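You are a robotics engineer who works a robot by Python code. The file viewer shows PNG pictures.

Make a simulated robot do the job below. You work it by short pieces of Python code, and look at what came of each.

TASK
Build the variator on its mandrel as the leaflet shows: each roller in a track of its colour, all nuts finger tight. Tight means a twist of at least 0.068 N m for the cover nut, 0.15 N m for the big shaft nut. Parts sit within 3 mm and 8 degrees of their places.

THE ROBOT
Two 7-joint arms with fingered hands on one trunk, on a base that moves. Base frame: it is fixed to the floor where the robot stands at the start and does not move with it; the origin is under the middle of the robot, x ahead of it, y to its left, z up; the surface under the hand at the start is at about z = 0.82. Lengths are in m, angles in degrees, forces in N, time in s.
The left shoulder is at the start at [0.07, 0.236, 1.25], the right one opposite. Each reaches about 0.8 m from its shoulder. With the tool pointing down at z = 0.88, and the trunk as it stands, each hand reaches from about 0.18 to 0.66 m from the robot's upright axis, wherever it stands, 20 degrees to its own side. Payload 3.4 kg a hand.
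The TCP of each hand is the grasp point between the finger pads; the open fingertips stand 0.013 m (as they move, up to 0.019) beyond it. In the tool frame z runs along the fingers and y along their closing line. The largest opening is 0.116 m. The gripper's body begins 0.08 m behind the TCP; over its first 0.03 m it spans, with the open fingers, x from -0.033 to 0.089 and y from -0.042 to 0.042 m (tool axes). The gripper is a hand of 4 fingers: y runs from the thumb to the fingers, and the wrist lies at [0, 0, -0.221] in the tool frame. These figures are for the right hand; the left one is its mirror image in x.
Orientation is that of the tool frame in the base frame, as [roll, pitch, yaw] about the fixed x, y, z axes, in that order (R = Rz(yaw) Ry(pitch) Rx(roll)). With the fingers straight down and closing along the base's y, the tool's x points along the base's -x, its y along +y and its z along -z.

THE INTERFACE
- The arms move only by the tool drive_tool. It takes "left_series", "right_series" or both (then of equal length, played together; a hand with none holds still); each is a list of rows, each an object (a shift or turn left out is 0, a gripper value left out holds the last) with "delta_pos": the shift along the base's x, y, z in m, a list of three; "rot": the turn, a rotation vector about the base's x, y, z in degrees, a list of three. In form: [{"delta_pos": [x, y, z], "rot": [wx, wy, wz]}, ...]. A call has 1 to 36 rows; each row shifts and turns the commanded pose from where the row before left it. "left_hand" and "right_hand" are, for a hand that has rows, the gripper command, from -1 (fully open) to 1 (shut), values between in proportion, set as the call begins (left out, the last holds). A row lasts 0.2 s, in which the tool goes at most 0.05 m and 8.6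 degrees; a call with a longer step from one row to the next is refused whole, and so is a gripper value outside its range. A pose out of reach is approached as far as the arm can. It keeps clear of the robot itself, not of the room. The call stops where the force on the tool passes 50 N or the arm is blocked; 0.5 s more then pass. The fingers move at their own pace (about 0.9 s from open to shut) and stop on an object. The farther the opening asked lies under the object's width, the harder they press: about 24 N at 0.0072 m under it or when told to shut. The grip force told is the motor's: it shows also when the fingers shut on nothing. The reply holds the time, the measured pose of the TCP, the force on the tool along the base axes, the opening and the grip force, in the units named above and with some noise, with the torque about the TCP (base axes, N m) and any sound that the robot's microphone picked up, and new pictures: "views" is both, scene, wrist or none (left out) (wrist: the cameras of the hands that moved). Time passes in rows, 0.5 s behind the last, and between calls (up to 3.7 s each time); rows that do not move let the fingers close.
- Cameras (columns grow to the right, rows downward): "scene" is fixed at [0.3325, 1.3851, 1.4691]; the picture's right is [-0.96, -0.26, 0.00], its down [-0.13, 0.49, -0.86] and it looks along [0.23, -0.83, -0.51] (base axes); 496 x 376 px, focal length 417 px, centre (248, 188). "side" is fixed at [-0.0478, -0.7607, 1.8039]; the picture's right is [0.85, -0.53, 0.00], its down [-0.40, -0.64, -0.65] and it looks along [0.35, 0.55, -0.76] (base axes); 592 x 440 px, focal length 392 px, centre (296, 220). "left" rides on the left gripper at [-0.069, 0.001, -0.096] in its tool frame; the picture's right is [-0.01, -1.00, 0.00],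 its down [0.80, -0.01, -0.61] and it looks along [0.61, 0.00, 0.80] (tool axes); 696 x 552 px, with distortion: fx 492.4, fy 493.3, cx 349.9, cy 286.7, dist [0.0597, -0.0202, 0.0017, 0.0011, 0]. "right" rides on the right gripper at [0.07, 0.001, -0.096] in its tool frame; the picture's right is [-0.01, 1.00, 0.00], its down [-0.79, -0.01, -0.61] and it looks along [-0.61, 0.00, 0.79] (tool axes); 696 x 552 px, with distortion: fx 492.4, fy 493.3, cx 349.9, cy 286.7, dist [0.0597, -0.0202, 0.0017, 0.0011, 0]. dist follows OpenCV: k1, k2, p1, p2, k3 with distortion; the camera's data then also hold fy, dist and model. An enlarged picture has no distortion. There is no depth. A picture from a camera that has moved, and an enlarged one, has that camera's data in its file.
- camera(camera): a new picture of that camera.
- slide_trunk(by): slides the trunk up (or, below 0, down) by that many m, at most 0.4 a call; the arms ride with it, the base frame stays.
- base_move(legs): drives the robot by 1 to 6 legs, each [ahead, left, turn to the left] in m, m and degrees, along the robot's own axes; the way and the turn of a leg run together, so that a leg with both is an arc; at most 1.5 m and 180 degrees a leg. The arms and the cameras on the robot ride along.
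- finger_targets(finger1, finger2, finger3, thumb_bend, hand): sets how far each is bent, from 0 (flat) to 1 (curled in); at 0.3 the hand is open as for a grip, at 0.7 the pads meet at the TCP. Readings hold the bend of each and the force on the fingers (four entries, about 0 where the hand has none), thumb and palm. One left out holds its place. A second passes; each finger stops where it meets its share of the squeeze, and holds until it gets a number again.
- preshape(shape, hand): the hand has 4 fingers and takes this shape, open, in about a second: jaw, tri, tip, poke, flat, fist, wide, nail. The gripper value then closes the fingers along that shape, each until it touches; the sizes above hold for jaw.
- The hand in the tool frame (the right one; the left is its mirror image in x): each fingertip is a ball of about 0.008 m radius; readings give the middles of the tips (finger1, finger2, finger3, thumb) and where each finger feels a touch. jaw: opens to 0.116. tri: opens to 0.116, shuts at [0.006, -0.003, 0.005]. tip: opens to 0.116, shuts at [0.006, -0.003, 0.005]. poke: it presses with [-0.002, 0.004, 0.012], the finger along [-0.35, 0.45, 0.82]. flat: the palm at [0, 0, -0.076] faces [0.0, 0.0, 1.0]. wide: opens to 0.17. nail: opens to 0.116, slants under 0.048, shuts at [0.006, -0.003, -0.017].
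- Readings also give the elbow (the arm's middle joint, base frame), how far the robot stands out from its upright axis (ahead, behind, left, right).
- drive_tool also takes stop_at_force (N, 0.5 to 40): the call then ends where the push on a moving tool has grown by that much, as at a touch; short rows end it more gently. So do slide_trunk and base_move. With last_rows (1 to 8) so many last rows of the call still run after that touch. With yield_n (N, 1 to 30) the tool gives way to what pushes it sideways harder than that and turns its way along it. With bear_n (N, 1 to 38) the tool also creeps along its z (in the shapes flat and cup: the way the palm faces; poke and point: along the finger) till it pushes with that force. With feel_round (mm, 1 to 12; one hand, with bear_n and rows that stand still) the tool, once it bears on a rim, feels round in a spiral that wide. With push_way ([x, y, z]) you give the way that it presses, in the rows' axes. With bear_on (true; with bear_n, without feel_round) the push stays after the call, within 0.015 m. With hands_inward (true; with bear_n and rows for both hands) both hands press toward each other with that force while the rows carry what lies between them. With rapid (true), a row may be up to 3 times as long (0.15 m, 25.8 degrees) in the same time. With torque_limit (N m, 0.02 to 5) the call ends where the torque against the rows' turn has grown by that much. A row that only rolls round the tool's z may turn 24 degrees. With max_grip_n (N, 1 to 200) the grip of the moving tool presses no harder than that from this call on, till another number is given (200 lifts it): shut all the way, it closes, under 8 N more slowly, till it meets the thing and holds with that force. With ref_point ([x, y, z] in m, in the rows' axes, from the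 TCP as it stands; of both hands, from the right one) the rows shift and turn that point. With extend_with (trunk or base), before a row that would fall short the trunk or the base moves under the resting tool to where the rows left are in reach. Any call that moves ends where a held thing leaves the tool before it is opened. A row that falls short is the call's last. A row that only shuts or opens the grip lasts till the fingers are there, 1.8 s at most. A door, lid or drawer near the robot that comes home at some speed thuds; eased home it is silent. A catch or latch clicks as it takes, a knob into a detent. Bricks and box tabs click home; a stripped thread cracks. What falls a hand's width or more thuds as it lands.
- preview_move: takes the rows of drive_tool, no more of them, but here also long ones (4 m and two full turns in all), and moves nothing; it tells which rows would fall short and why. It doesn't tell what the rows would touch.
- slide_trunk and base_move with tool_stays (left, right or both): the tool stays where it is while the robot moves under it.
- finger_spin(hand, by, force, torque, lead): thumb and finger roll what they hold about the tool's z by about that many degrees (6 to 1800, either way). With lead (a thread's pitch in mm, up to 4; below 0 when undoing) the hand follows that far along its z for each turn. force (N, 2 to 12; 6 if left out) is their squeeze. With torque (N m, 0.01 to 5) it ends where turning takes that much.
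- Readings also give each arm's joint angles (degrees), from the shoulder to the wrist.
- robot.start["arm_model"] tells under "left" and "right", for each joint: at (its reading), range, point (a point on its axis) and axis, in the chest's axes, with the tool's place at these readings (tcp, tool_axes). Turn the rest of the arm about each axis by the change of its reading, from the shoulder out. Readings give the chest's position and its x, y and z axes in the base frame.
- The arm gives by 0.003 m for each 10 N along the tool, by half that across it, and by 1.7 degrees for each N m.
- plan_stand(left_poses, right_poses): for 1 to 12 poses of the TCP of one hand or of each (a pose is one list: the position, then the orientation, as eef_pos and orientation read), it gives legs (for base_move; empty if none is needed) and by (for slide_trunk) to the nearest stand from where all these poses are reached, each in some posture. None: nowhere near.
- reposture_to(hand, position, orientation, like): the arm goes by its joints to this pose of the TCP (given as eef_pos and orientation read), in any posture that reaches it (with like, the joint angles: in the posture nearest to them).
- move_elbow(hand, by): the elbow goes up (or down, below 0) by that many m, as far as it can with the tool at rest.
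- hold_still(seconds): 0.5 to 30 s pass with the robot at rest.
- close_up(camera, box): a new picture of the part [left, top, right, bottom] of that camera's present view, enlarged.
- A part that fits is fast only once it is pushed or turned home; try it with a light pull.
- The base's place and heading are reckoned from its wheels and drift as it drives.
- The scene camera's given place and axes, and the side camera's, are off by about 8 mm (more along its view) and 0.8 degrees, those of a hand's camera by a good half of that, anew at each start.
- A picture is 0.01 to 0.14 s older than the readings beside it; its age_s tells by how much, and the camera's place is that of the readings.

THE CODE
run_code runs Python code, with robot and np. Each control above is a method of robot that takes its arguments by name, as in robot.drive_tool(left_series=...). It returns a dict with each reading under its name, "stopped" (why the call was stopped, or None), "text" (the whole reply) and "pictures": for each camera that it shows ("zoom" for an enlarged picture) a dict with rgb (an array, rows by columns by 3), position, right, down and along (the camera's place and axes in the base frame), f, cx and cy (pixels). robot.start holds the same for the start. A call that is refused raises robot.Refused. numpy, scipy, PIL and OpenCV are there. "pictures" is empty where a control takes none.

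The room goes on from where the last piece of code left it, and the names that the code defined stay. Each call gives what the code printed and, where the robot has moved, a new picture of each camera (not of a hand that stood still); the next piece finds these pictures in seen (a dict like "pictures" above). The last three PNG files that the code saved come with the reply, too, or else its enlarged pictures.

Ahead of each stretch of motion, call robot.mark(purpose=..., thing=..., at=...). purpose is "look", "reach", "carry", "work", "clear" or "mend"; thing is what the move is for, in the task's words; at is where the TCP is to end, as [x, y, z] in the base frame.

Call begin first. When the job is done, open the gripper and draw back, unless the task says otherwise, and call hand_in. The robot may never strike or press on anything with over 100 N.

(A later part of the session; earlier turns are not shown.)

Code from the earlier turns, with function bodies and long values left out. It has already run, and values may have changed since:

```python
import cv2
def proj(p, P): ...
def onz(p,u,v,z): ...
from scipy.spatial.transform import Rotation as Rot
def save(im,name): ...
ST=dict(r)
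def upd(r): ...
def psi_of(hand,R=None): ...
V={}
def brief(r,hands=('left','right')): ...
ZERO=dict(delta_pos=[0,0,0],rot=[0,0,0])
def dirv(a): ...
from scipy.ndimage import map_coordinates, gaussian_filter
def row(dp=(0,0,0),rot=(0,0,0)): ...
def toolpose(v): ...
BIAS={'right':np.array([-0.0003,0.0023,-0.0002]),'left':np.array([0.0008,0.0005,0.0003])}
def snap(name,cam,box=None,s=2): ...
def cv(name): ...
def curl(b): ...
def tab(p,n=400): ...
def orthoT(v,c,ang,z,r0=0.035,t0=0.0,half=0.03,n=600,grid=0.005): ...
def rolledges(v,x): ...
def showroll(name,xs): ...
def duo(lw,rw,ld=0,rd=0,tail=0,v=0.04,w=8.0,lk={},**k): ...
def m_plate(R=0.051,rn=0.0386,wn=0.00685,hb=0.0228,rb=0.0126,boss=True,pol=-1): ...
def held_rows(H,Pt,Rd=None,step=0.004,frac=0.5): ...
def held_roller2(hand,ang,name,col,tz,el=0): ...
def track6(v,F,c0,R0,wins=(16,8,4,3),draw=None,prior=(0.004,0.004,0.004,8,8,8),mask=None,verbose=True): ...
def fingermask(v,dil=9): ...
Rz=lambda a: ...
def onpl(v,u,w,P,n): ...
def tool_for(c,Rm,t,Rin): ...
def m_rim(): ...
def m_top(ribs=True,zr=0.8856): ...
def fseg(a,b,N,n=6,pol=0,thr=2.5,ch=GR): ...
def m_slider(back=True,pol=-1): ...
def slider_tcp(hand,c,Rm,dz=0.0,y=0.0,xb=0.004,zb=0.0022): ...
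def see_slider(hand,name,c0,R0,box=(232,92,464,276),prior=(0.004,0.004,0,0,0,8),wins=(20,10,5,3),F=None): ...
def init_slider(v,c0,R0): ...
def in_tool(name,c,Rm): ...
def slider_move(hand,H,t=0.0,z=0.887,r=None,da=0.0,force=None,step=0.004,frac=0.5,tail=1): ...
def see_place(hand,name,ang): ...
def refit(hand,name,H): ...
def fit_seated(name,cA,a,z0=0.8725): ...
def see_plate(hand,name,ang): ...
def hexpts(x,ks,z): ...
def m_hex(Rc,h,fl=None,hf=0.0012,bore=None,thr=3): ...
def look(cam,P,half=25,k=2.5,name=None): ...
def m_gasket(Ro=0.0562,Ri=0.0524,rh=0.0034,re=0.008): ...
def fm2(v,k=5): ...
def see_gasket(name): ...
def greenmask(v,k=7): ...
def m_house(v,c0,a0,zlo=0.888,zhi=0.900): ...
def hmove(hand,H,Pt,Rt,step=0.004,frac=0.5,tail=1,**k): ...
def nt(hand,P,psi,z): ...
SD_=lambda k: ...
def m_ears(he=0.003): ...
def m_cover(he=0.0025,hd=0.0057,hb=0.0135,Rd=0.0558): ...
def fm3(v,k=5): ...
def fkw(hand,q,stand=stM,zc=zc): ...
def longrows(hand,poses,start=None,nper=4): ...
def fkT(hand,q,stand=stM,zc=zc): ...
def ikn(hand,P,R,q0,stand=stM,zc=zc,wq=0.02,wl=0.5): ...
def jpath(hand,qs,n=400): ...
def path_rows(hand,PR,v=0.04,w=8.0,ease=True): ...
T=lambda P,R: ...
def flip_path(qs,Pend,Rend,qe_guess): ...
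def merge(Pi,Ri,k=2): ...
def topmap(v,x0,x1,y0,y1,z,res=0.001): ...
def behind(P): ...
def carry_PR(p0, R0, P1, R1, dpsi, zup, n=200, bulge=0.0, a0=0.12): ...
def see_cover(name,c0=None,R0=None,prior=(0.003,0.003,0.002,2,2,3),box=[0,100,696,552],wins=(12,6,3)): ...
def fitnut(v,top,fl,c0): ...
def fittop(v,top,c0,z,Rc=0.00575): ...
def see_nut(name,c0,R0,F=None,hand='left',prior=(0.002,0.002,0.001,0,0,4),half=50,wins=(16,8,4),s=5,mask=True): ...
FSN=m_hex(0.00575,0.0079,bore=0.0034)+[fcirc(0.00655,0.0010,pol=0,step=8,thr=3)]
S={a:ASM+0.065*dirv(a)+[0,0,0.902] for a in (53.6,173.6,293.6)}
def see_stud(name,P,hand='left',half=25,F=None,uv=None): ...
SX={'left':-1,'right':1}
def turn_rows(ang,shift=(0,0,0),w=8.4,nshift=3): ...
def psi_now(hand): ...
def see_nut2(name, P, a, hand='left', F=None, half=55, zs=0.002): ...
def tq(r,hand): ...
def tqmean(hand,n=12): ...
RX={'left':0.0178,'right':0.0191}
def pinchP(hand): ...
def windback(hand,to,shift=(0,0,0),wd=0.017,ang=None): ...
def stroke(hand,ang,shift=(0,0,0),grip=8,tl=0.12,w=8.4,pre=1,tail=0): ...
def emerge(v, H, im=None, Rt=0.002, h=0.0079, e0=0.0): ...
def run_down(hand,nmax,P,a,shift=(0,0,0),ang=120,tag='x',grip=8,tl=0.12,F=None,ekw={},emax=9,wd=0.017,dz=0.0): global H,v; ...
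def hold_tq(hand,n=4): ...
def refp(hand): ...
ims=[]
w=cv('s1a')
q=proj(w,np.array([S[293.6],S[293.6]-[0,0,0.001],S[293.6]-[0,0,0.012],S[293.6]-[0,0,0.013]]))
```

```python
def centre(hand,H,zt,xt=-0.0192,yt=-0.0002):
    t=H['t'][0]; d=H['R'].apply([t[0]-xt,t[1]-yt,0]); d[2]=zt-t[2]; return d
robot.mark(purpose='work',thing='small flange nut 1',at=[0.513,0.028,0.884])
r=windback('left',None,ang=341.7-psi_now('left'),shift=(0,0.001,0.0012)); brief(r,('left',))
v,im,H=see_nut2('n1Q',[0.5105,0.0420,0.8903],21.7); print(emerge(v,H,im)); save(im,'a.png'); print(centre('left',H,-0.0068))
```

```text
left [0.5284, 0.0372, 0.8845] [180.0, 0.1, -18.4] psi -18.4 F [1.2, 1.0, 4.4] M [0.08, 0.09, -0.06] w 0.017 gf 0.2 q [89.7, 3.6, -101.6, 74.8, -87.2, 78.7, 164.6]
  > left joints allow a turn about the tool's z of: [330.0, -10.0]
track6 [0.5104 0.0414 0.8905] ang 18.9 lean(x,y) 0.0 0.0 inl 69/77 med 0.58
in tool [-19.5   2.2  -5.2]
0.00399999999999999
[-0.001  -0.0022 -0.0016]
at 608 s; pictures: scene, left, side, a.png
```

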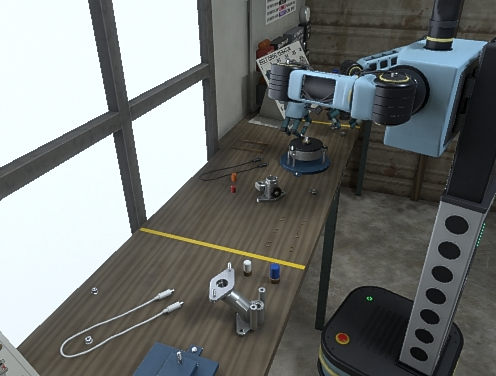

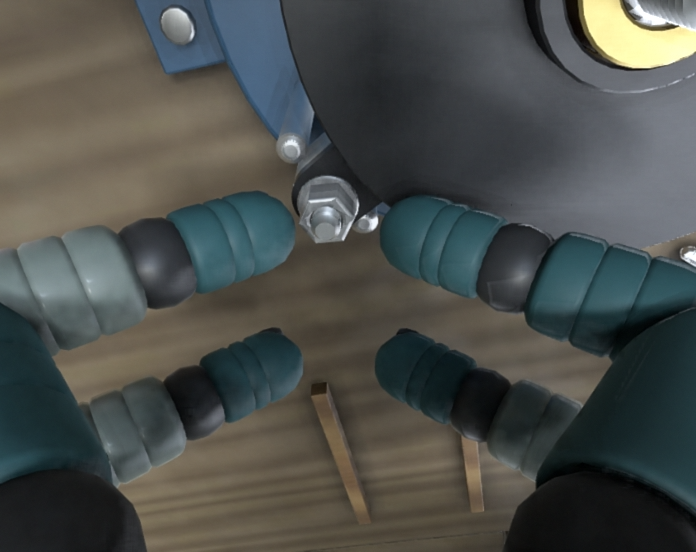

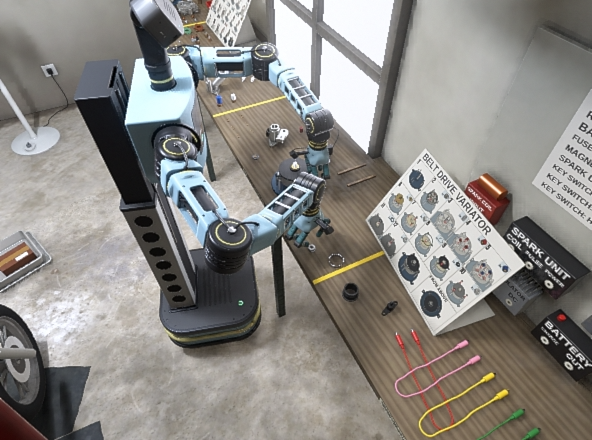

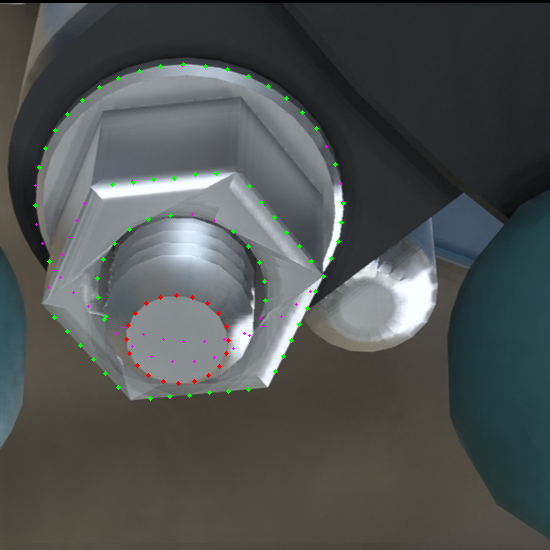

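```python
d=centre('left',H,0); d[2]=0; out=0.0013*dirv(293.6)
rows=[row((0,0,0.002))]+turn_rows(304-psi_now('left'),d+out)+[row((0,0,-0.002)),row((0,0,-0.001)),ZERO]
r=upd(robot.drive_tool(left_series=rows,ref_point=refp('left'))); brief(r,('left',))
v,im,H=see_nut2('n1R',[0.5105,0.0418,0.8903],19); save(im,'a.png'); print(centre('left',H,-0.0072,xt=-0.0205))
```

```text
left [0.5222, 0.0232, 0.8824] [179.8, 0.4, -55.8] psi -55.8 F [-0.7, 0.6, 0.1] M [-0.05, -0.06, 0.03] w 0.0165 gf 0.0 q [88.8, 0.7, -100.8, 71.9, -87.6, 79.3, 127.2]
  > left joints allow a turn about the tool's z of: [290.0, -40.0]
track6 [0.511  0.0416 0.8897] ang 19.1 lean(x,y) 0.0 0.0 inl 79/82 med 0.31
in tool [-22.1  -0.5  -7. ]
[-0.0006  0.0015 -0.0002]
at 614 s; pictures: scene, left, side, a.png
```

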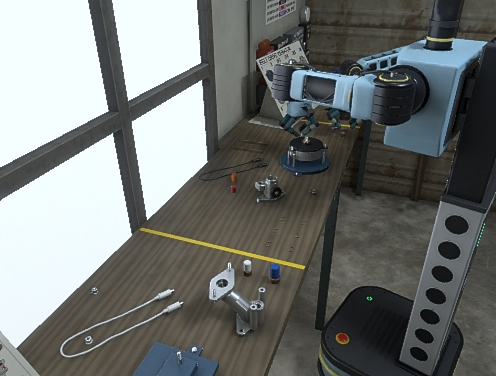

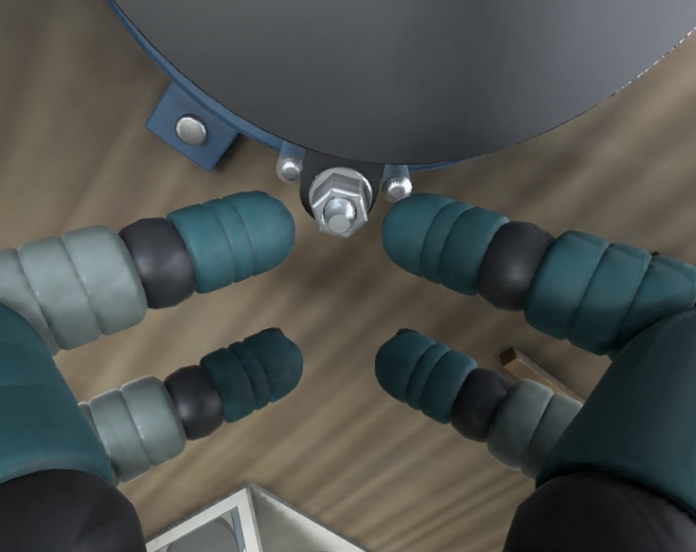

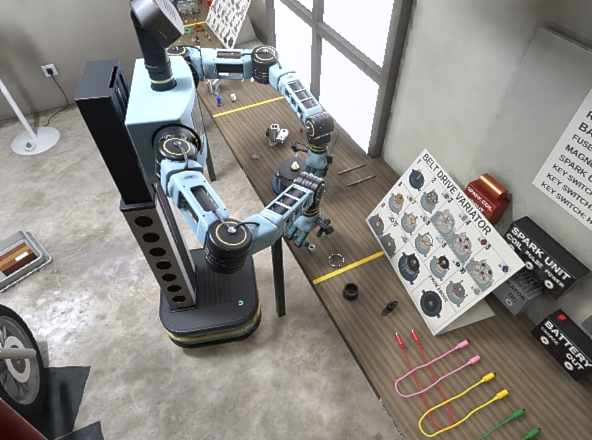

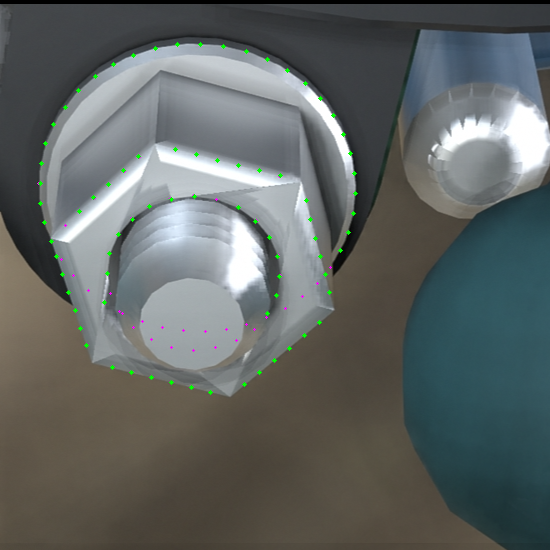

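```python
d=centre('left',H,-0.0072,xt=-0.0203)
r=upd(robot.drive_tool(left_series=[row(d)]))
print(r['left_eef_pos'])
r=upd(robot.drive_tool(left_series=[ZERO,ZERO,ZERO],left_hand=1,max_grip_n=8)); brief(r,('left',)); print(r['t'],r['left_mean force'],r['left_finger forces'],r['left_fingertips'],tq(r,'left'))
snap('n1S','left',[295,160,385,250],s=6); save(np.clip((V['n1S']['rgb']/255.)**0.7*255,0,255).astype(np.uint8),'b.png')
```

```text
[0.5205, 0.024, 0.8823]
left [0.5203, 0.0242, 0.8857] [180.0, 0.5, -55.7] psi -55.7 F [0.5, -3.9, 10.4] M [0.24, 0.1, 0.05] w 0.0001 gf 4.9 q [89.1, 0.8, -100.7, 72.1, -87.2, 79.8, 127.4]
  > left_touch: [-, -, -, [-0.0182, -0.0025, -0.0113]]
  > left joints allow a turn about the tool's z of: [300.0, -40.0]
615.8 [1.66, -1.29, 5.39] [0.1, 0.1, 0.1, 0.0, 2.6, 0.0] [[-0.0186, 0.0061, -0.02], [0.0192, 0.0074, -0.0169], [0.0192, -0.0077, -0.017], [-0.0193, -0.0081, -0.0182]] (np.float64(0.0161938181327902), array([ 0.5, -3.9, 10.4]))
at 616 s; pictures: scene, left, side, b.png
```

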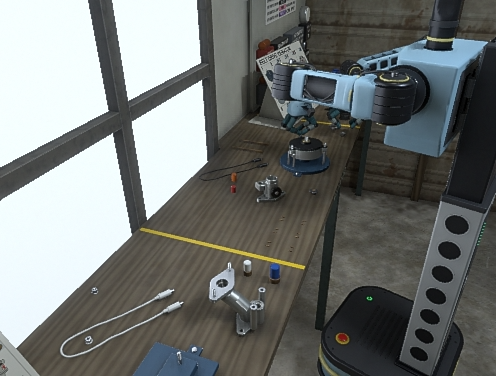

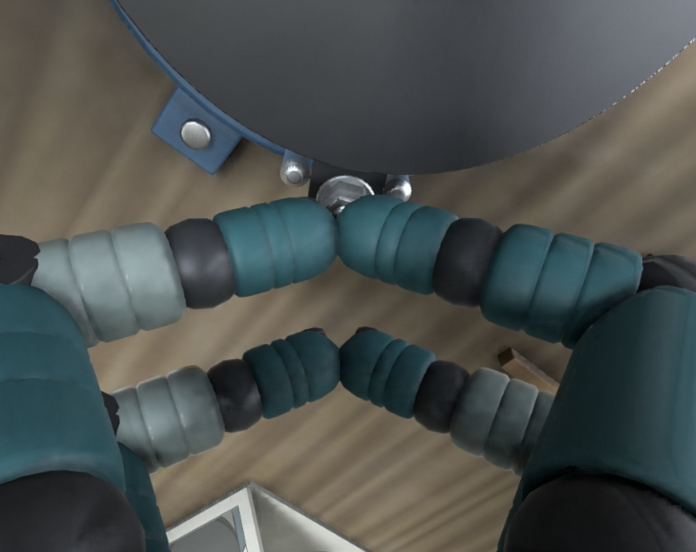

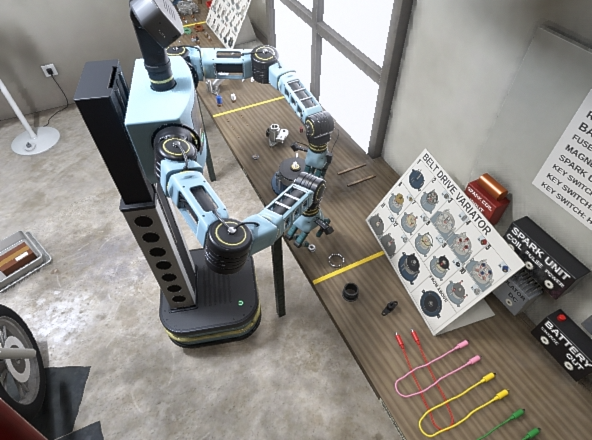

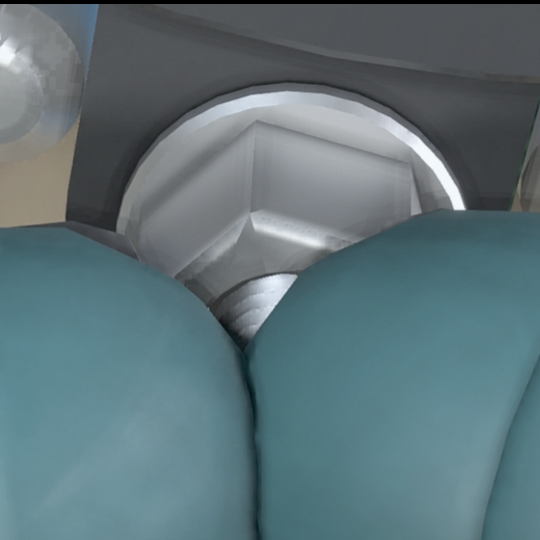

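```python
import inspect
import os; print(os.getcwd())
a=robot.camera(camera='scene')['pictures']['scene']['rgb']; b=robot.camera(camera='side')['pictures']['side']['rgb']; c=robot.camera(camera='left')['pictures']['left']['rgb']
save(cv2.resize(a,None,fx=2,fy=2),'a.png'); save(cv2.resize(b,None,fx=2,fy=2),'b.png'); save(c,'c.png')
```

```text
/workdir/runs/start0
at 621 s; pictures: a.png, b.png, c.png
```

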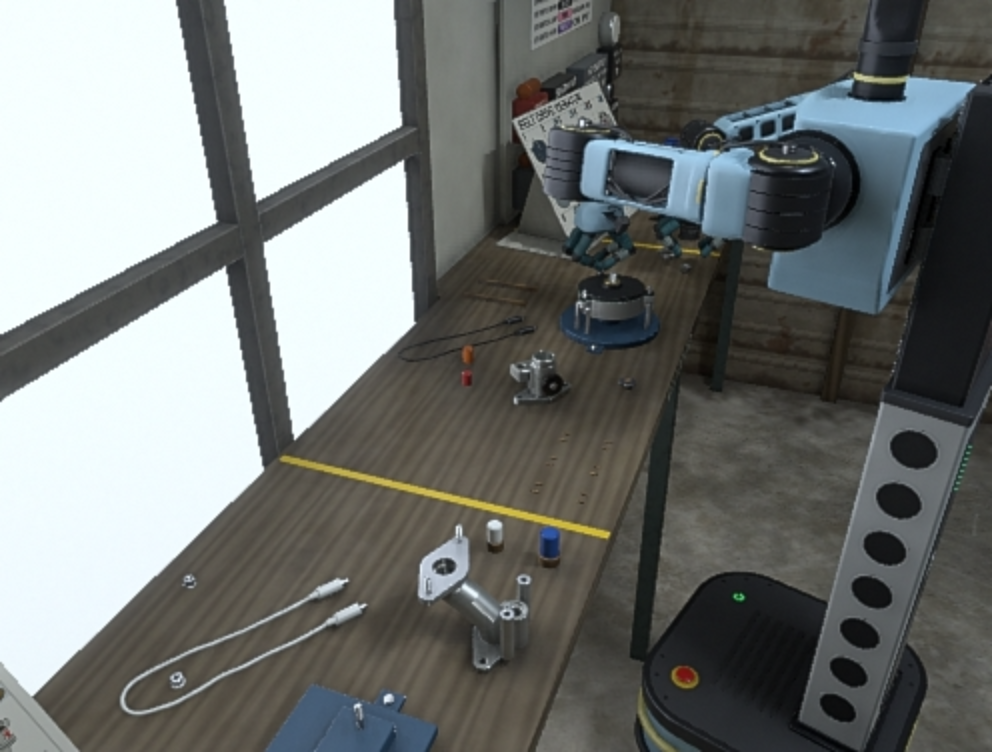

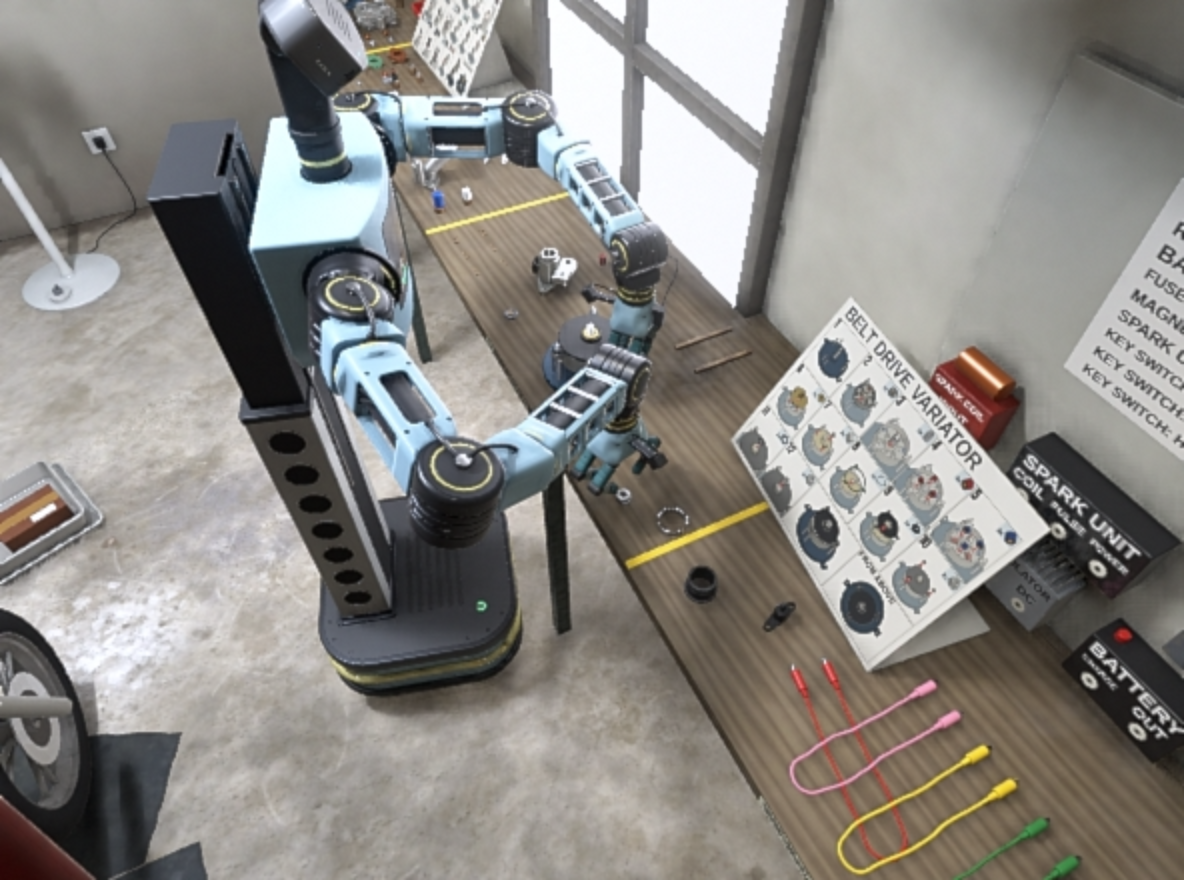

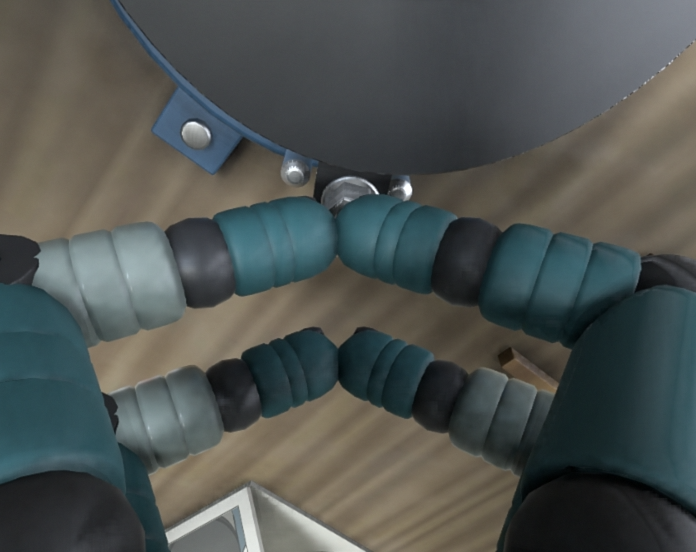

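```python
print(BIAS, RX, SX)
L=[(v['st']['t'],k) for k,v in V.items() if 'st' in v and v['st'].get('t',0)>500]
for t,k in sorted(L):
    s=V[k]['st']
    print(t,k,s['left_shape'],s['left_eef_pos'],'psi %.0f'%(psi_of('left',Rot.from_euler('xyz',s['left_orientation'],degrees=True))%360),'w',s['left_width'],'gf',s['left_gripper_force'],'F',s['left_contact_force'],'f1',s['left_fingertips'][0],'th',s['left_fingertips'][3],s['left_finger forces'])
```

```text
{'right': array([-0.0003,  0.0023, -0.0002]), 'left': array([0.0008, 0.0005, 0.0003])} {'left': 0.0178, 'right': 0.0191} {'left': -1, 'right': 1}
508.9 n1s4 nail [0.5283, 0.0339, 0.8846] psi 340 w 0.0174 gf 0.0 F [-0.5, 0.1, 0.4] f1 [-0.0189, 0.017, -0.0171] th [-0.0188, -0.0152, -0.018] [0.1, 0.0, 0.0, 0.0, 0.0, 0.0]
519.4 n1s5 nail [0.5276, 0.0337, 0.8856] psi 340 w 0.0174 gf 0.1 F [0.2, 0.2, 0.9] f1 [-0.0182, 0.0173, -0.0163] th [-0.019, -0.0167, -0.0177] [0.0, 0.0, 0.0, 0.0, 0.0, 0.0]
526.0 n1t nail [0.5218, 0.0271, 0.8823] psi 313 w 0.0173 gf 0.0 F [0.1, 0.6, 0.5] f1 [-0.0182, 0.0173, -0.0163] th [-0.0189, -0.0159, -0.0164] [0.1, 0.1, 0.0, 0.0, 0.0, 0.1]
530.2 n1u nail [0.5115, 0.023, 0.8848] psi 273 w 0.0001 gf 11.7 F [-0.2, -0.4, 6.9] f1 [-0.0193, 0.0092, -0.0181] th [-0.0197, -0.0071, -0.0191] [0.0, 0.0, 0.0, 0.0, 1.0, 0.0]
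534.0 n1v nail [0.5235, 0.0285, 0.8832] psi 314 w 0.0168 gf 0.1 F [-0.5, -1.2, 0.0] f1 [-0.0186, 0.0167, -0.0168] th [-0.0193, -0.0156, -0.0172] [0.1, 0.0, 0.0, 0.0, 0.1, 0.0]
535.7 n1w nail [0.5281, 0.0345, 0.8835] psi 342 w 0.0169 gf 0.0 F [0.9, -0.4, 0.9] f1 [-0.0186, 0.0167, -0.0168] th [-0.0186, -0.0166, -0.0175] [0.0, 0.1, 0.0, 0.0, 0.0, 0.0]
540.7 n1x nail [0.5236, 0.028, 0.8851] psi 317 w 0.0 gf 5.3 F [-0.5, -0.5, 5.0] f1 [-0.0193, 0.0098, -0.0181] th [-0.0183, -0.0076, -0.0174] [0.2, 0.0, 0.0, 0.0, 0.7, 0.0]
543.7 n1y nail [0.498, 0.0283, 0.8851] psi 222 w 0.0 gf 8.1 F [-0.6, -0.8, 4.4] f1 [-0.0193, 0.0085, -0.018] th [-0.0199, -0.0077, -0.0169] [0.1, 0.0, 0.1, 0.0, 0.1, 0.1]
543.7 n1z nail [0.498, 0.0283, 0.8851] psi 222 w 0.0 gf 8.1 F [-0.6, -0.8, 4.4] f1 [-0.0193, 0.0085, -0.018] th [-0.0199, -0.0077, -0.0169] [0.1, 0.0, 0.1, 0.0, 0.1, 0.1]
549.1 n1A tip [0.5227, 0.0276, 0.9137] psi 310 w 0.1147 gf 0.1 F [-0.4, 0.0, -0.3] f1 [-0.0187, 0.0636, 0.0052] th [-0.0185, -0.0655, 0.0047] [0.0, 0.0, 0.1, 0.0, 0.1, 0.0]
552.2 n1B tip [0.5225, 0.0254, 0.9006] psi 310 w 0.0174 gf 0.1 F [1.0, 0.6, -0.1] f1 [-0.0194, 0.016, 0.0045] th [-0.019, -0.0169, 0.0046] [0.0, 0.0, 0.1, 0.1, 0.0, 0.1]
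557.5 n1C tip [0.5119, 0.0239, 0.9041] psi 280 w 0.0 gf 4.7 F [-0.7, 1.6, 12.4] f1 [-0.0192, 0.0061, 0.0045] th [-0.0187, -0.0091, 0.0045] [0.0, 0.0, 0.1, 0.0, 0.8, 0.1]
560.8 n1D tip [0.5208, 0.0259, 0.9016] psi 307 w 0.0183 gf 0.0 F [-0.1, -0.8, -0.4] f1 [-0.0191, 0.0167, 0.0042] th [-0.0185, -0.0163, 0.0038] [0.0, 0.0, 0.1, 0.1, 0.0, 0.0]
562.1 n1E tip [0.5202, 0.0251, 0.9063] psi 307 w 0.0 gf 7.2 F [1.7, -1.5, 6.8] f1 [-0.0185, 0.0104, 0.0059] th [-0.019, -0.0084, 0.0063] [0.2, 0.0, 0.0, 0.0, 0.3, 0.1]
563.5 n1F tip [0.5197, 0.025, 0.9063] psi 307 w 0.0 gf 5.2 F [1.8, -4.2, 13.9] f1 [-0.0193, 0.0079, 0.0049] th [-0.019, -0.0072, 0.0039] [1.4, 0.0, 0.1, 0.0, 2.0, 0.0]
565.4 n1G nail [0.5227, 0.0284, 0.9108] psi 314 w 0.1157 gf 0.0 F [0.2, -1.1, 0.0] f1 [-0.0191, 0.0654, 0.0043] th [-0.018, -0.0662, 0.0056] [0.0, 0.1, 0.1, 0.0, 0.1, 0.0]
567.5 n1H nail [0.5234, 0.028, 0.8867] psi 314 w 0.0153 gf 0.0 F [-0.5, 0.0, -0.3] f1 [-0.0183, 0.0162, -0.0181] th [-0.0197, -0.0153, -0.0183] [0.0, 0.0, 0.0, 0.0, 0.0, 0.1]
568.9 n1I nail [0.5219, 0.0269, 0.8881] psi 314 w 0.0003 gf 8.4 F [1.2, 1.0, 2.2] f1 [-0.0196, 0.0085, -0.0172] th [-0.019, -0.0075, -0.017] [0.1, 0.1, 0.0, 0.0, 0.1, 0.1]
572.1 n1J nail [0.5189, 0.0245, 0.886] psi 300 w 0.0003 gf 16.3 F [-0.3, -1.2, 5.6] f1 [-0.019, 0.0081, -0.0187] th [-0.0195, -0.0072, -0.018] [0.0, 0.0, 0.0, 0.1, 0.2, 0.0]
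575.1 n1K nail [0.5233, 0.0284, 0.8837] psi 314 w 0.0147 gf 0.0 F [-0.9, 0.5, -0.1] f1 [-0.0192, 0.0158, -0.0172] th [-0.0194, -0.0145, -0.0172] [0.0, 0.0, 0.0, 0.0, 0.0, 0.0]
578.5 n1L nail [0.5243, 0.0269, 0.8821] psi 314 w 0.001 gf 5.2 F [5.4, 0.2, 18.1] f1 [-0.0195, 0.0096, -0.0192] th [-0.019, -0.0068, -0.019] [1.2, 0.0, 0.1, 0.0, 1.1, 0.0]
581.4 e2 nail [0.5164, 0.0279, 0.8685] psi 292 w 0.0001 gf 17.0 F [-6.0, 13.4, -4.3] f1 [-0.0182, 0.0018, -0.0272] th [-0.0183, -0.0009, -0.0242] [0.1, 0.0, 0.1, 0.0, 0.2, 0.0]
581.4 n1M nail [0.5164, 0.0279, 0.8685] psi 292 w 0.0001 gf 17.0 F [-6.0, 13.4, -4.3] f1 [-0.0182, 0.0018, -0.0272] th [-0.0183, -0.0009, -0.0242] [0.1, 0.0, 0.1, 0.0, 0.2, 0.0]
586.7 n1N nail [0.5168, 0.0247, 0.8987] psi 292 w 0.017 gf 0.1 F [-0.5, -0.1, 0.4] f1 [-0.0186, 0.0162, -0.0168] th [-0.0187, -0.0179, -0.0178] [0.0, 0.0, 0.1, 0.0, 0.1, 0.0]
588.3 n1O nail [0.5249, 0.0278, 0.8846] psi 320 w 0.0171 gf 0.1 F [-0.1, -0.2, 0.5] f1 [-0.0186, 0.0162, -0.0168] th [-0.0187, -0.0179, -0.0178] [0.0, 0.0, 0.0, 0.0, 0.1, 0.0]
590.7 n1P nail [0.5239, 0.0269, 0.8855] psi 320 w 0.0 gf 5.1 F [0.5, -3.5, 11.1] f1 [-0.019, 0.0078, -0.0194] th [-0.019, -0.0067, -0.0184] [0.0, 0.1, 0.0, 0.0, 0.1, 0.1]
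600.0 e1 nail [0.5241, 0.0271, 0.8859] psi 320 w 0.0 gf 5.2 F [-1.9, -2.9, 10.6] f1 [-0.0191, 0.0089, -0.0196] th [-0.0184, -0.0072, -0.0175] [0.0, 0.0, 0.0, 0.0, 0.3, 0.0]
606.9 n1Q nail [0.5284, 0.0372, 0.8845] psi 342 w 0.017 gf 0.2 F [1.2, 1.0, 4.4] f1 [-0.0188, 0.0162, -0.0173] th [-0.0184, -0.0159, -0.0184] [0.0, 0.0, 0.0, 0.1, 0.0, 0.1]
613.8 n1R nail [0.5222, 0.0232, 0.8824] psi 304 w 0.0165 gf 0.0 F [-0.7, 0.6, 0.1] f1 [-0.0188, 0.0162, -0.0173] th [-0.0184, -0.0166, -0.0168] [0.0, 0.1, 0.0, 0.0, 0.1, 0.0]
615.8 n1S nail [0.5203, 0.0242, 0.8857] psi 304 w 0.0001 gf 4.9 F [0.5, -3.9, 10.4] f1 [-0.0186, 0.0061, -0.02] th [-0.0193, -0.0081, -0.0182] [0.1, 0.1, 0.1, 0.0, 2.6, 0.0]
at 621 s; pictures: none, as the robot has not moved
```

```python
v=snap('tips_now','left',[260,140,440,400],s=5)
save(v['rgb'],'a.png')
print(v['rgb'].shape)
```

```text
(1300, 900, 3)
at 626 s; pictures: a.png
```

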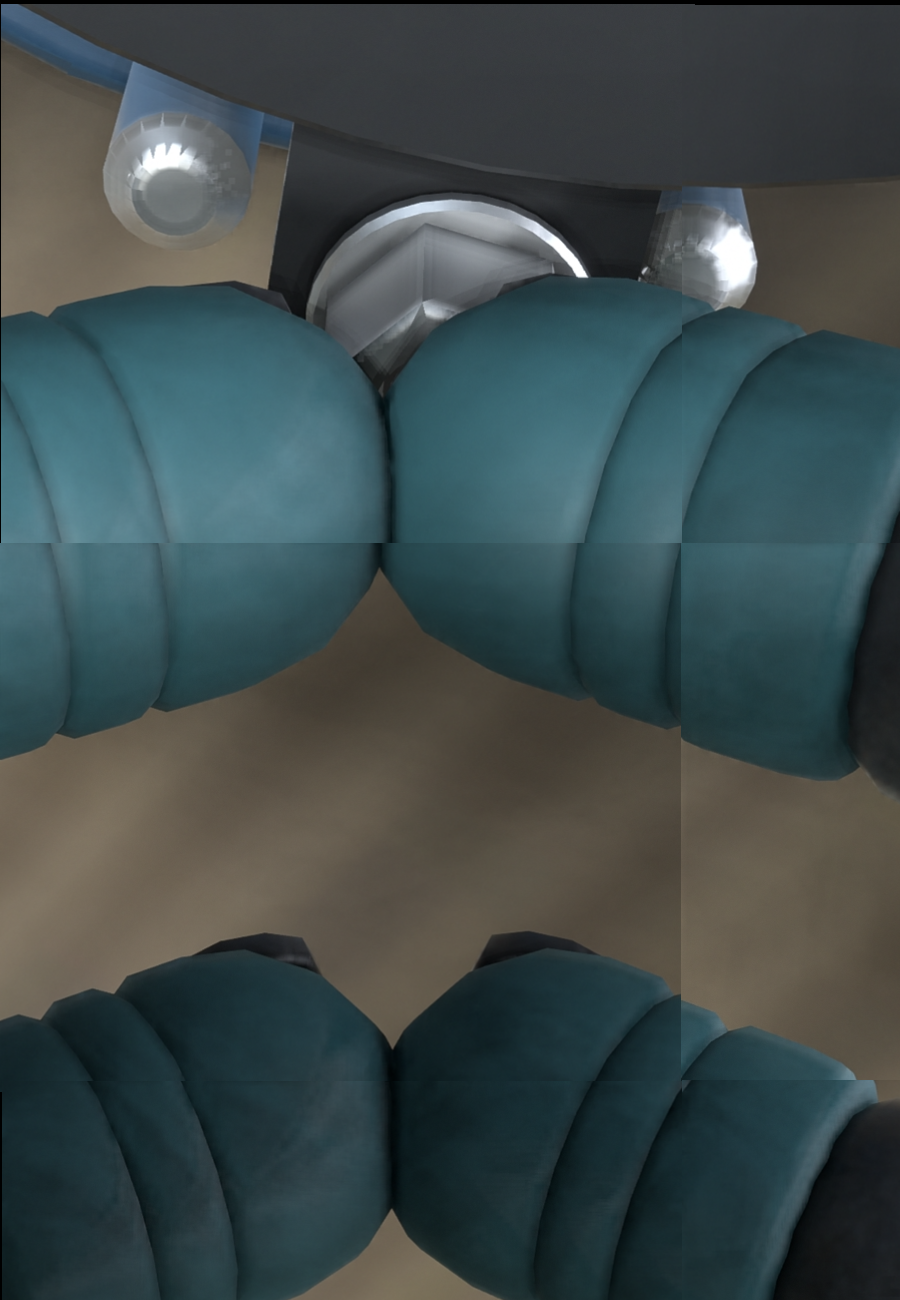

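```python
ims=[]
for k in ['n1B','n1C','n1D','n1E','n1F','n1R']:
    im=V[k]['rgb']; print(k,im.shape); im=cv2.resize(im,(550,550)); im=im.copy(); cv2.putText(im,k,(10,30),0,1,(255,255,0),2); ims.append(im)
save(np.vstack([np.hstack(ims[:3]),np.hstack(ims[3:])]),'a.png')
L=[(v['st']['t'],k) for k,v in V.items() if 'st' in v and 380<v['st'].get('t',0)<=508]
for t,k in sorted(L):
    s=V[k]['st']
    print(t,k,s['left_shape'],s['left_eef_pos'],'psi %.0f'%(psi_of('left',Rot.from_euler('xyz',s['left_orientation'],degrees=True))%360),'w',s['left_width'],'gf',s['left_gripper_force'],'F',s['left_contact_force'],'f1',s['left_fingertips'][0],'th',s['left_fingertips'][3],s['left_finger forces'])
```

```text
n1B (550, 550, 3)
n1C (550, 550, 3)
n1D (550, 550, 3)
n1E (550, 550, 3)
n1F (550, 550, 3)
n1R (550, 550, 3)
380.8 n1l nail [0.5183, 0.0223, 0.8843] psi 293 w 0.0157 gf 0.1 F [-0.3, 0.6, 0.2] f1 [-0.0189, 0.0159, -0.0171] th [-0.019, -0.0166, -0.0172] [0.0, 0.1, 0.0, 0.0, 0.0, 0.0]
390.6 n1m nail [0.5165, 0.0229, 0.8844] psi 273 w 0.0009 gf 5.2 F [-0.9, -1.1, 1.0] f1 [-0.0193, 0.0148, -0.017] th [-0.0184, -0.0071, -0.0181] [5.1, 0.0, 0.1, 0.1, 3.7, 0.1]
393.9 n1n nail [0.529, 0.0323, 0.8852] psi 340 w 0.0173 gf 0.0 F [0.1, -0.6, 0.6] f1 [-0.0191, 0.0158, -0.0179] th [-0.0199, -0.0166, -0.0182] [0.0, 0.1, 0.1, 0.0, 0.1, 0.0]
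400.1 n1o nail [0.4967, 0.027, 0.886] psi 227 w 0.0002 gf 7.9 F [0.4, -1.4, 6.5] f1 [-0.0187, 0.007, -0.0191] th [-0.0178, -0.0083, -0.0178] [7.9, 0.0, 0.1, 0.0, 10.5, 0.1]
405.1 n1p nail [0.5271, 0.0345, 0.8851] psi 340 w 0.0165 gf 0.1 F [0.3, 0.3, 1.9] f1 [-0.0191, 0.017, -0.0167] th [-0.0174, -0.0172, -0.0168] [0.1, 0.0, 0.1, 0.1, 0.3, 0.0]
415.2 n1q nail [0.5262, 0.0336, 0.8864] psi 340 w 0.0166 gf 0.0 F [0.1, 1.4, 1.1] f1 [-0.0189, 0.0171, -0.0169] th [-0.0182, -0.015, -0.0168] [0.0, 0.1, 0.1, 0.0, 0.0, 0.0]
429.8 n1r0 nail [0.5269, 0.0329, 0.8856] psi 340 w 0.0172 gf 0.0 F [0.3, -0.2, 0.9] f1 [-0.0192, 0.0172, -0.0172] th [-0.0173, -0.0163, -0.0187] [0.1, 0.1, 0.0, 0.1, 0.1, 0.0]
438.4 n1r1 nail [0.5253, 0.0325, 0.8858] psi 340 w 0.0168 gf 0.0 F [-0.4, 0.7, 1.0] f1 [-0.0188, 0.0168, -0.0174] th [-0.0186, -0.0156, -0.0175] [0.0, 0.1, 0.0, 0.1, 0.0, 0.1]
448.5 n1r2 nail [0.5289, 0.0318, 0.8853] psi 340 w 0.0167 gf 0.0 F [0.6, -0.4, 0.1] f1 [-0.019, 0.0167, -0.0179] th [-0.0179, -0.0158, -0.0186] [0.0, 0.0, 0.1, 0.0, 0.0, 0.1]
459.6 n1r3 nail [0.5271, 0.0323, 0.885] psi 340 w 0.0167 gf 0.2 F [0.4, 0.3, 0.3] f1 [-0.0188, 0.0156, -0.0182] th [-0.0188, -0.0159, -0.0173] [0.0, 0.1, 0.1, 0.1, 0.1, 0.0]
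468.0 n1s0 nail [0.5272, 0.0345, 0.8844] psi 340 w 0.0173 gf 0.1 F [0.5, 0.0, 0.5] f1 [-0.0195, 0.0163, -0.0168] th [-0.0195, -0.016, -0.0184] [0.0, 0.0, 0.0, 0.0, 0.5, 0.0]
478.1 n1s1 nail [0.5259, 0.0349, 0.8844] psi 340 w 0.0168 gf 0.0 F [-0.2, 0.1, 1.0] f1 [-0.0185, 0.0153, -0.0185] th [-0.0188, -0.0159, -0.018] [0.0, 0.0, 0.0, 0.0, 0.5, 0.0]
488.1 n1s2 nail [0.5253, 0.034, 0.8854] psi 340 w 0.0167 gf 0.1 F [-0.1, -0.1, 0.8] f1 [-0.0198, 0.0163, -0.0179] th [-0.0188, -0.0163, -0.0164] [0.0, 0.0, 0.0, 0.0, 0.0, 0.0]
498.8 n1s3 nail [0.5282, 0.034, 0.8846] psi 340 w 0.0173 gf 0.1 F [1.3, 0.5, 2.2] f1 [-0.0186, 0.0157, -0.017] th [-0.0188, -0.016, -0.0181] [0.0, 0.0, 0.0, 0.0, 0.3, 0.0]
at 626 s; pictures: a.png
```

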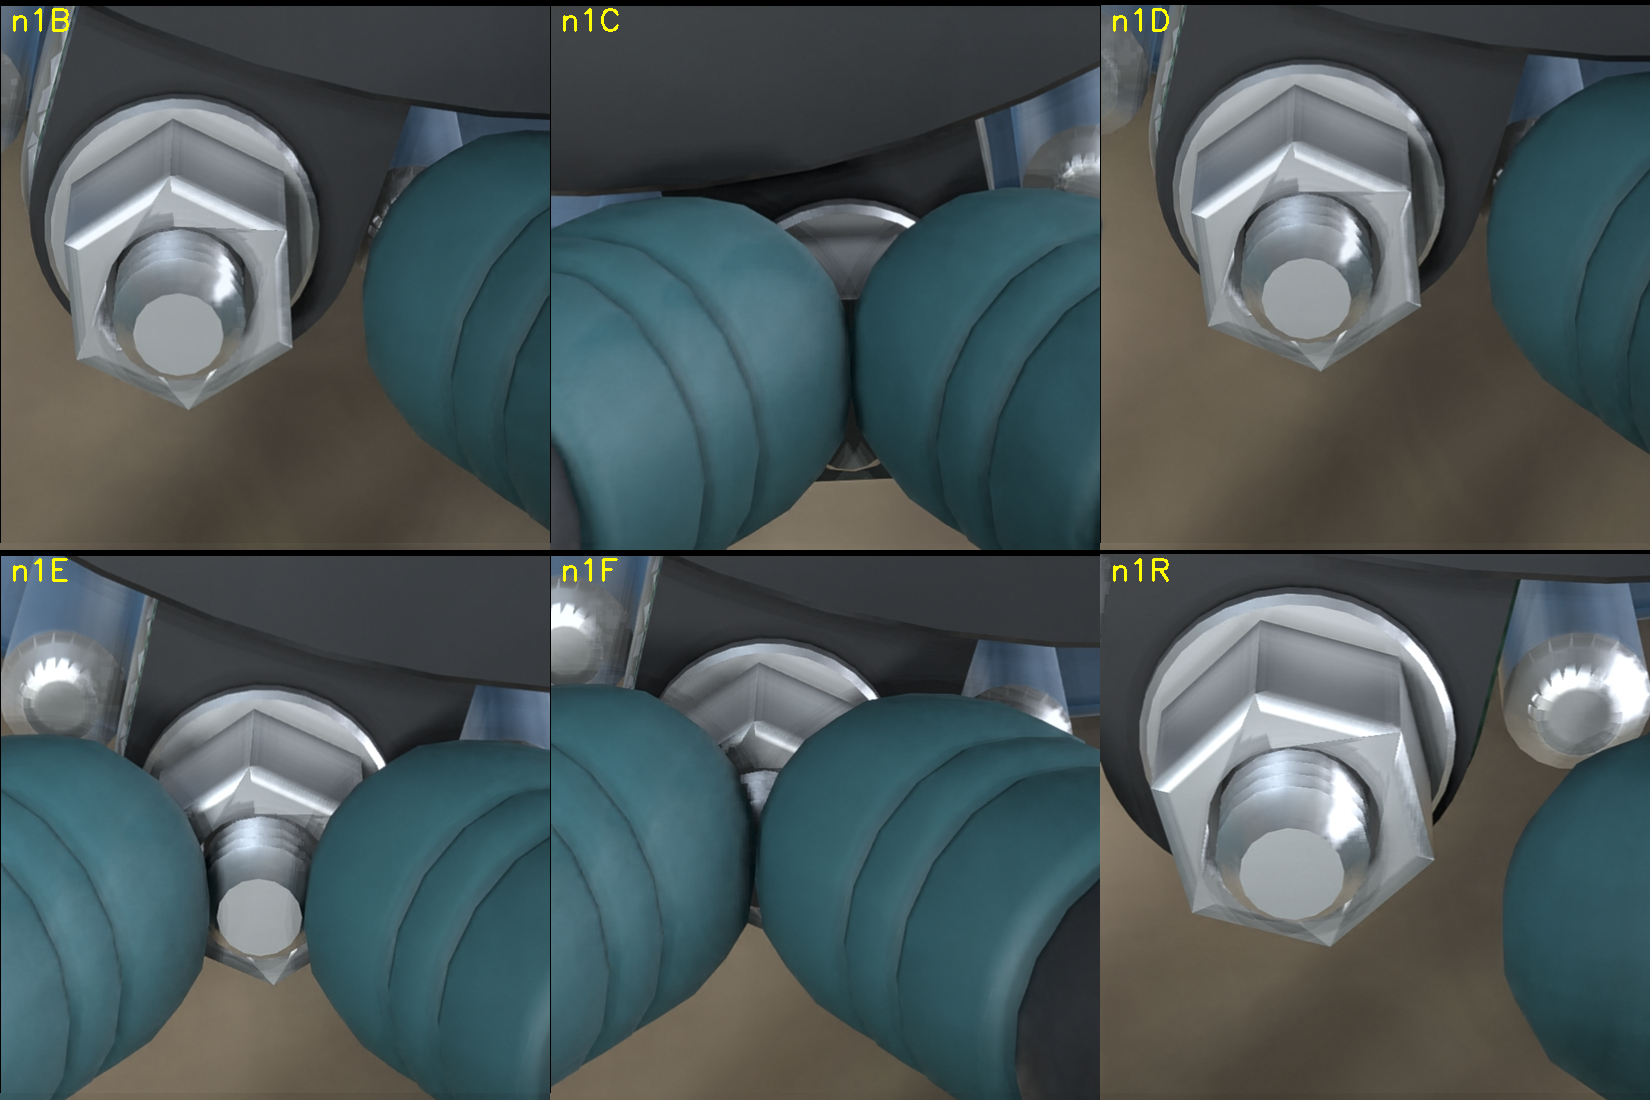

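```python
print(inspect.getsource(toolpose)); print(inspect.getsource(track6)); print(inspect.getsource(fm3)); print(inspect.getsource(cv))
def fit_stored(name,P,a,F=None,zs=0.004):
    F=F or FSN; v=cv(name)
    g=gaussian_filter(v['rgb'].astype(np.float32).mean(2),2.0); gy,gx=np.gradient(g); mk=fm3(v); gx[mk]=0; gy[mk]=0
    Pm=np.vstack([f['P'] for f in F]); Tm=np.vstack([f['T'] for f in F]); best=[]
    for da in range(-30,30,3):
        Rn=Rz(a+da); Pw=Rn.apply(Pm)+P; uv=proj(v,Pw); t=proj(v,Pw+1e-4*Rn.apply(Tm))-uv; nn=np.stack([t[:,1],-t[:,0]],1); nn/=np.linalg.norm(nn,axis=1)[:,None]
        for du in range(-60,61,3):
            dv=np.arange(-60,61,3); U=np.clip((uv[:,0]+du).round().astype(int),0,g.shape[1]-1)[None]; W=np.clip((uv[:,1][None]+dv[:,None]).round().astype(int),0,g.shape[0]-1)
            sc=np.minimum(np.abs(gx[W,U]*nn[:,0]+gy[W,U]*nn[:,1]),4).sum(1); i=sc.argmax(); best.append((sc[i],da,du,dv[i]))
    _,da,du,dv=max(best); top=np.array(P)+[0,0,0.006]; u=proj(v,top[None])[0]+[du,dv]; c0=onz(v,u[0],u[1],top[2])-[0,0,0.006]
    im=v['rgb'].copy(); c,Rn=track6(v,F,c0,Rz(a+da),wins=(6,4,3),prior=(0.002,0.002,zs,0,0,4),draw=im,mask=mk); t=in_tool(name,c,Rn); xx=Rn.apply([1,0,0])
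    print(name,'c',c.round(4),'in tool',(t[0]*1000).round(1),'a %.1f'%(np.degrees(np.arctan2(xx[1],xx[0]))%60))
    return im
ims=[]
for k in ['n1B','n1D','n1E','n1F','n1R','n1v']:
    ims.append(fit_stored(k,np.array([0.5107,0.0417,0.890]),10))
save(np.vstack([np.hstack(ims[:3]),np.hstack(ims[3:])]),'a.png')
```

```text
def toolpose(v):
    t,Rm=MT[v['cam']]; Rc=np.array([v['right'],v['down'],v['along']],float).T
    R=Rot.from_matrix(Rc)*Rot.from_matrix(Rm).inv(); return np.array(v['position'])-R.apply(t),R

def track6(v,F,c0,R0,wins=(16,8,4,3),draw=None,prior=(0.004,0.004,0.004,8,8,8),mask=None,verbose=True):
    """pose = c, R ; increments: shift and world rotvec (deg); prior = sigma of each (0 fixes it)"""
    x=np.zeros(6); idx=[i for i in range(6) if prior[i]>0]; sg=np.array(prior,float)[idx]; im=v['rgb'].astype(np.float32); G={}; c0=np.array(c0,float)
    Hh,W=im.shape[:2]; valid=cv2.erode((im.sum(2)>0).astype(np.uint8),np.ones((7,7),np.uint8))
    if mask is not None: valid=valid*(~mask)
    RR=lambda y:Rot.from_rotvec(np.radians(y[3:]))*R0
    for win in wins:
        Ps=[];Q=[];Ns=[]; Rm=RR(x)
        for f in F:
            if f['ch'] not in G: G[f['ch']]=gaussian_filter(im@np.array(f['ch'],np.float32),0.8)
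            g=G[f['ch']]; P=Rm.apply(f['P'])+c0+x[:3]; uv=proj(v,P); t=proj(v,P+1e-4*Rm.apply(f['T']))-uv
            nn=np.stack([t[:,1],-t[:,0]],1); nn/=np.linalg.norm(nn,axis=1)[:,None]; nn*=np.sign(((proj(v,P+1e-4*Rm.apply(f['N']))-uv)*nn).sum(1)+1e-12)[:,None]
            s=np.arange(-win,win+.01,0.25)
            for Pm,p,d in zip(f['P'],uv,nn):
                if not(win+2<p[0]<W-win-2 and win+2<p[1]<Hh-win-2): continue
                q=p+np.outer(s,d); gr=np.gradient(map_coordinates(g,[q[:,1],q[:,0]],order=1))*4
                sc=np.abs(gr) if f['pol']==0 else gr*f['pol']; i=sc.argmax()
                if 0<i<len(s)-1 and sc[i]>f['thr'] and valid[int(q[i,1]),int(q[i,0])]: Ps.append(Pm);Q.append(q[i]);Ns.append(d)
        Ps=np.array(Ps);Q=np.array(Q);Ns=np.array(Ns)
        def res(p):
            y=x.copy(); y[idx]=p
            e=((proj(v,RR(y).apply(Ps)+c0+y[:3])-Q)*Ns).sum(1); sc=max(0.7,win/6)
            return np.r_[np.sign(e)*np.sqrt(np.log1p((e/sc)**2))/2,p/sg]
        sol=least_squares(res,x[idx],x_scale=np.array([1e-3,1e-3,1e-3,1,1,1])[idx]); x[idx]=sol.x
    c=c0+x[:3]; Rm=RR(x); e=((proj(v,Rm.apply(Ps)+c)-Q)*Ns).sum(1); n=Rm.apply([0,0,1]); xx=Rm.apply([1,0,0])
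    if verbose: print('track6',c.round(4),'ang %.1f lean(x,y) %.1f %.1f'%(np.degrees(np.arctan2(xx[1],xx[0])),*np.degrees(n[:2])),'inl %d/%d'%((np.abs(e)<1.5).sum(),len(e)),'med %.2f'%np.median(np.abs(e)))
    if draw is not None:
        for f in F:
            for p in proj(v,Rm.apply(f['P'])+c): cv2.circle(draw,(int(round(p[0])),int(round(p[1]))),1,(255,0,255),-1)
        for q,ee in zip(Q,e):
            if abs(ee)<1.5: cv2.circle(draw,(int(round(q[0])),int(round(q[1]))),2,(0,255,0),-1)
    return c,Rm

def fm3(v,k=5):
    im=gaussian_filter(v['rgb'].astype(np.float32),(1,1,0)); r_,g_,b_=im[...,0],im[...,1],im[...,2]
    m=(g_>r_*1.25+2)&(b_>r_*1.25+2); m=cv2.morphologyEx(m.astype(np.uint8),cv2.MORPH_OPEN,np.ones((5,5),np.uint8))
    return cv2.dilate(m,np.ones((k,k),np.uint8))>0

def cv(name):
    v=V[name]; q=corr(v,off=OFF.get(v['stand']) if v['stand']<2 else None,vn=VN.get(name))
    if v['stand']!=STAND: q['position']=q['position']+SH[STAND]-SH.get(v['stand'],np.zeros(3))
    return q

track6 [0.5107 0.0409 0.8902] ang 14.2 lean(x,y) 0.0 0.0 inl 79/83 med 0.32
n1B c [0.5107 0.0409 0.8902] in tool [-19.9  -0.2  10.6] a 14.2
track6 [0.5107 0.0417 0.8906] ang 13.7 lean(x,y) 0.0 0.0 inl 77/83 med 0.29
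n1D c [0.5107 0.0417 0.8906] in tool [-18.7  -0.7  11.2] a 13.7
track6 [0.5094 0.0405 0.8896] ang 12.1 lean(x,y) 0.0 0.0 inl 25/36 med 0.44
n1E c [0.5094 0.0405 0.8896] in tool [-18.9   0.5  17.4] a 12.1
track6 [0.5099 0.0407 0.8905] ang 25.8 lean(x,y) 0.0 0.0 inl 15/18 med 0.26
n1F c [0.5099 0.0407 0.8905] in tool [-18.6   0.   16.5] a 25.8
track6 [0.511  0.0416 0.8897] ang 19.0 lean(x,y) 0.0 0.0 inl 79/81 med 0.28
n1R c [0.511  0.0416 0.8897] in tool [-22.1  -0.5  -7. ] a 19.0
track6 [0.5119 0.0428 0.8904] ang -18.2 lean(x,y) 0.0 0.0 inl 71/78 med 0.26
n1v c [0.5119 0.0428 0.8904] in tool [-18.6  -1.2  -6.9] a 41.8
at 626 s; pictures: a.png
```

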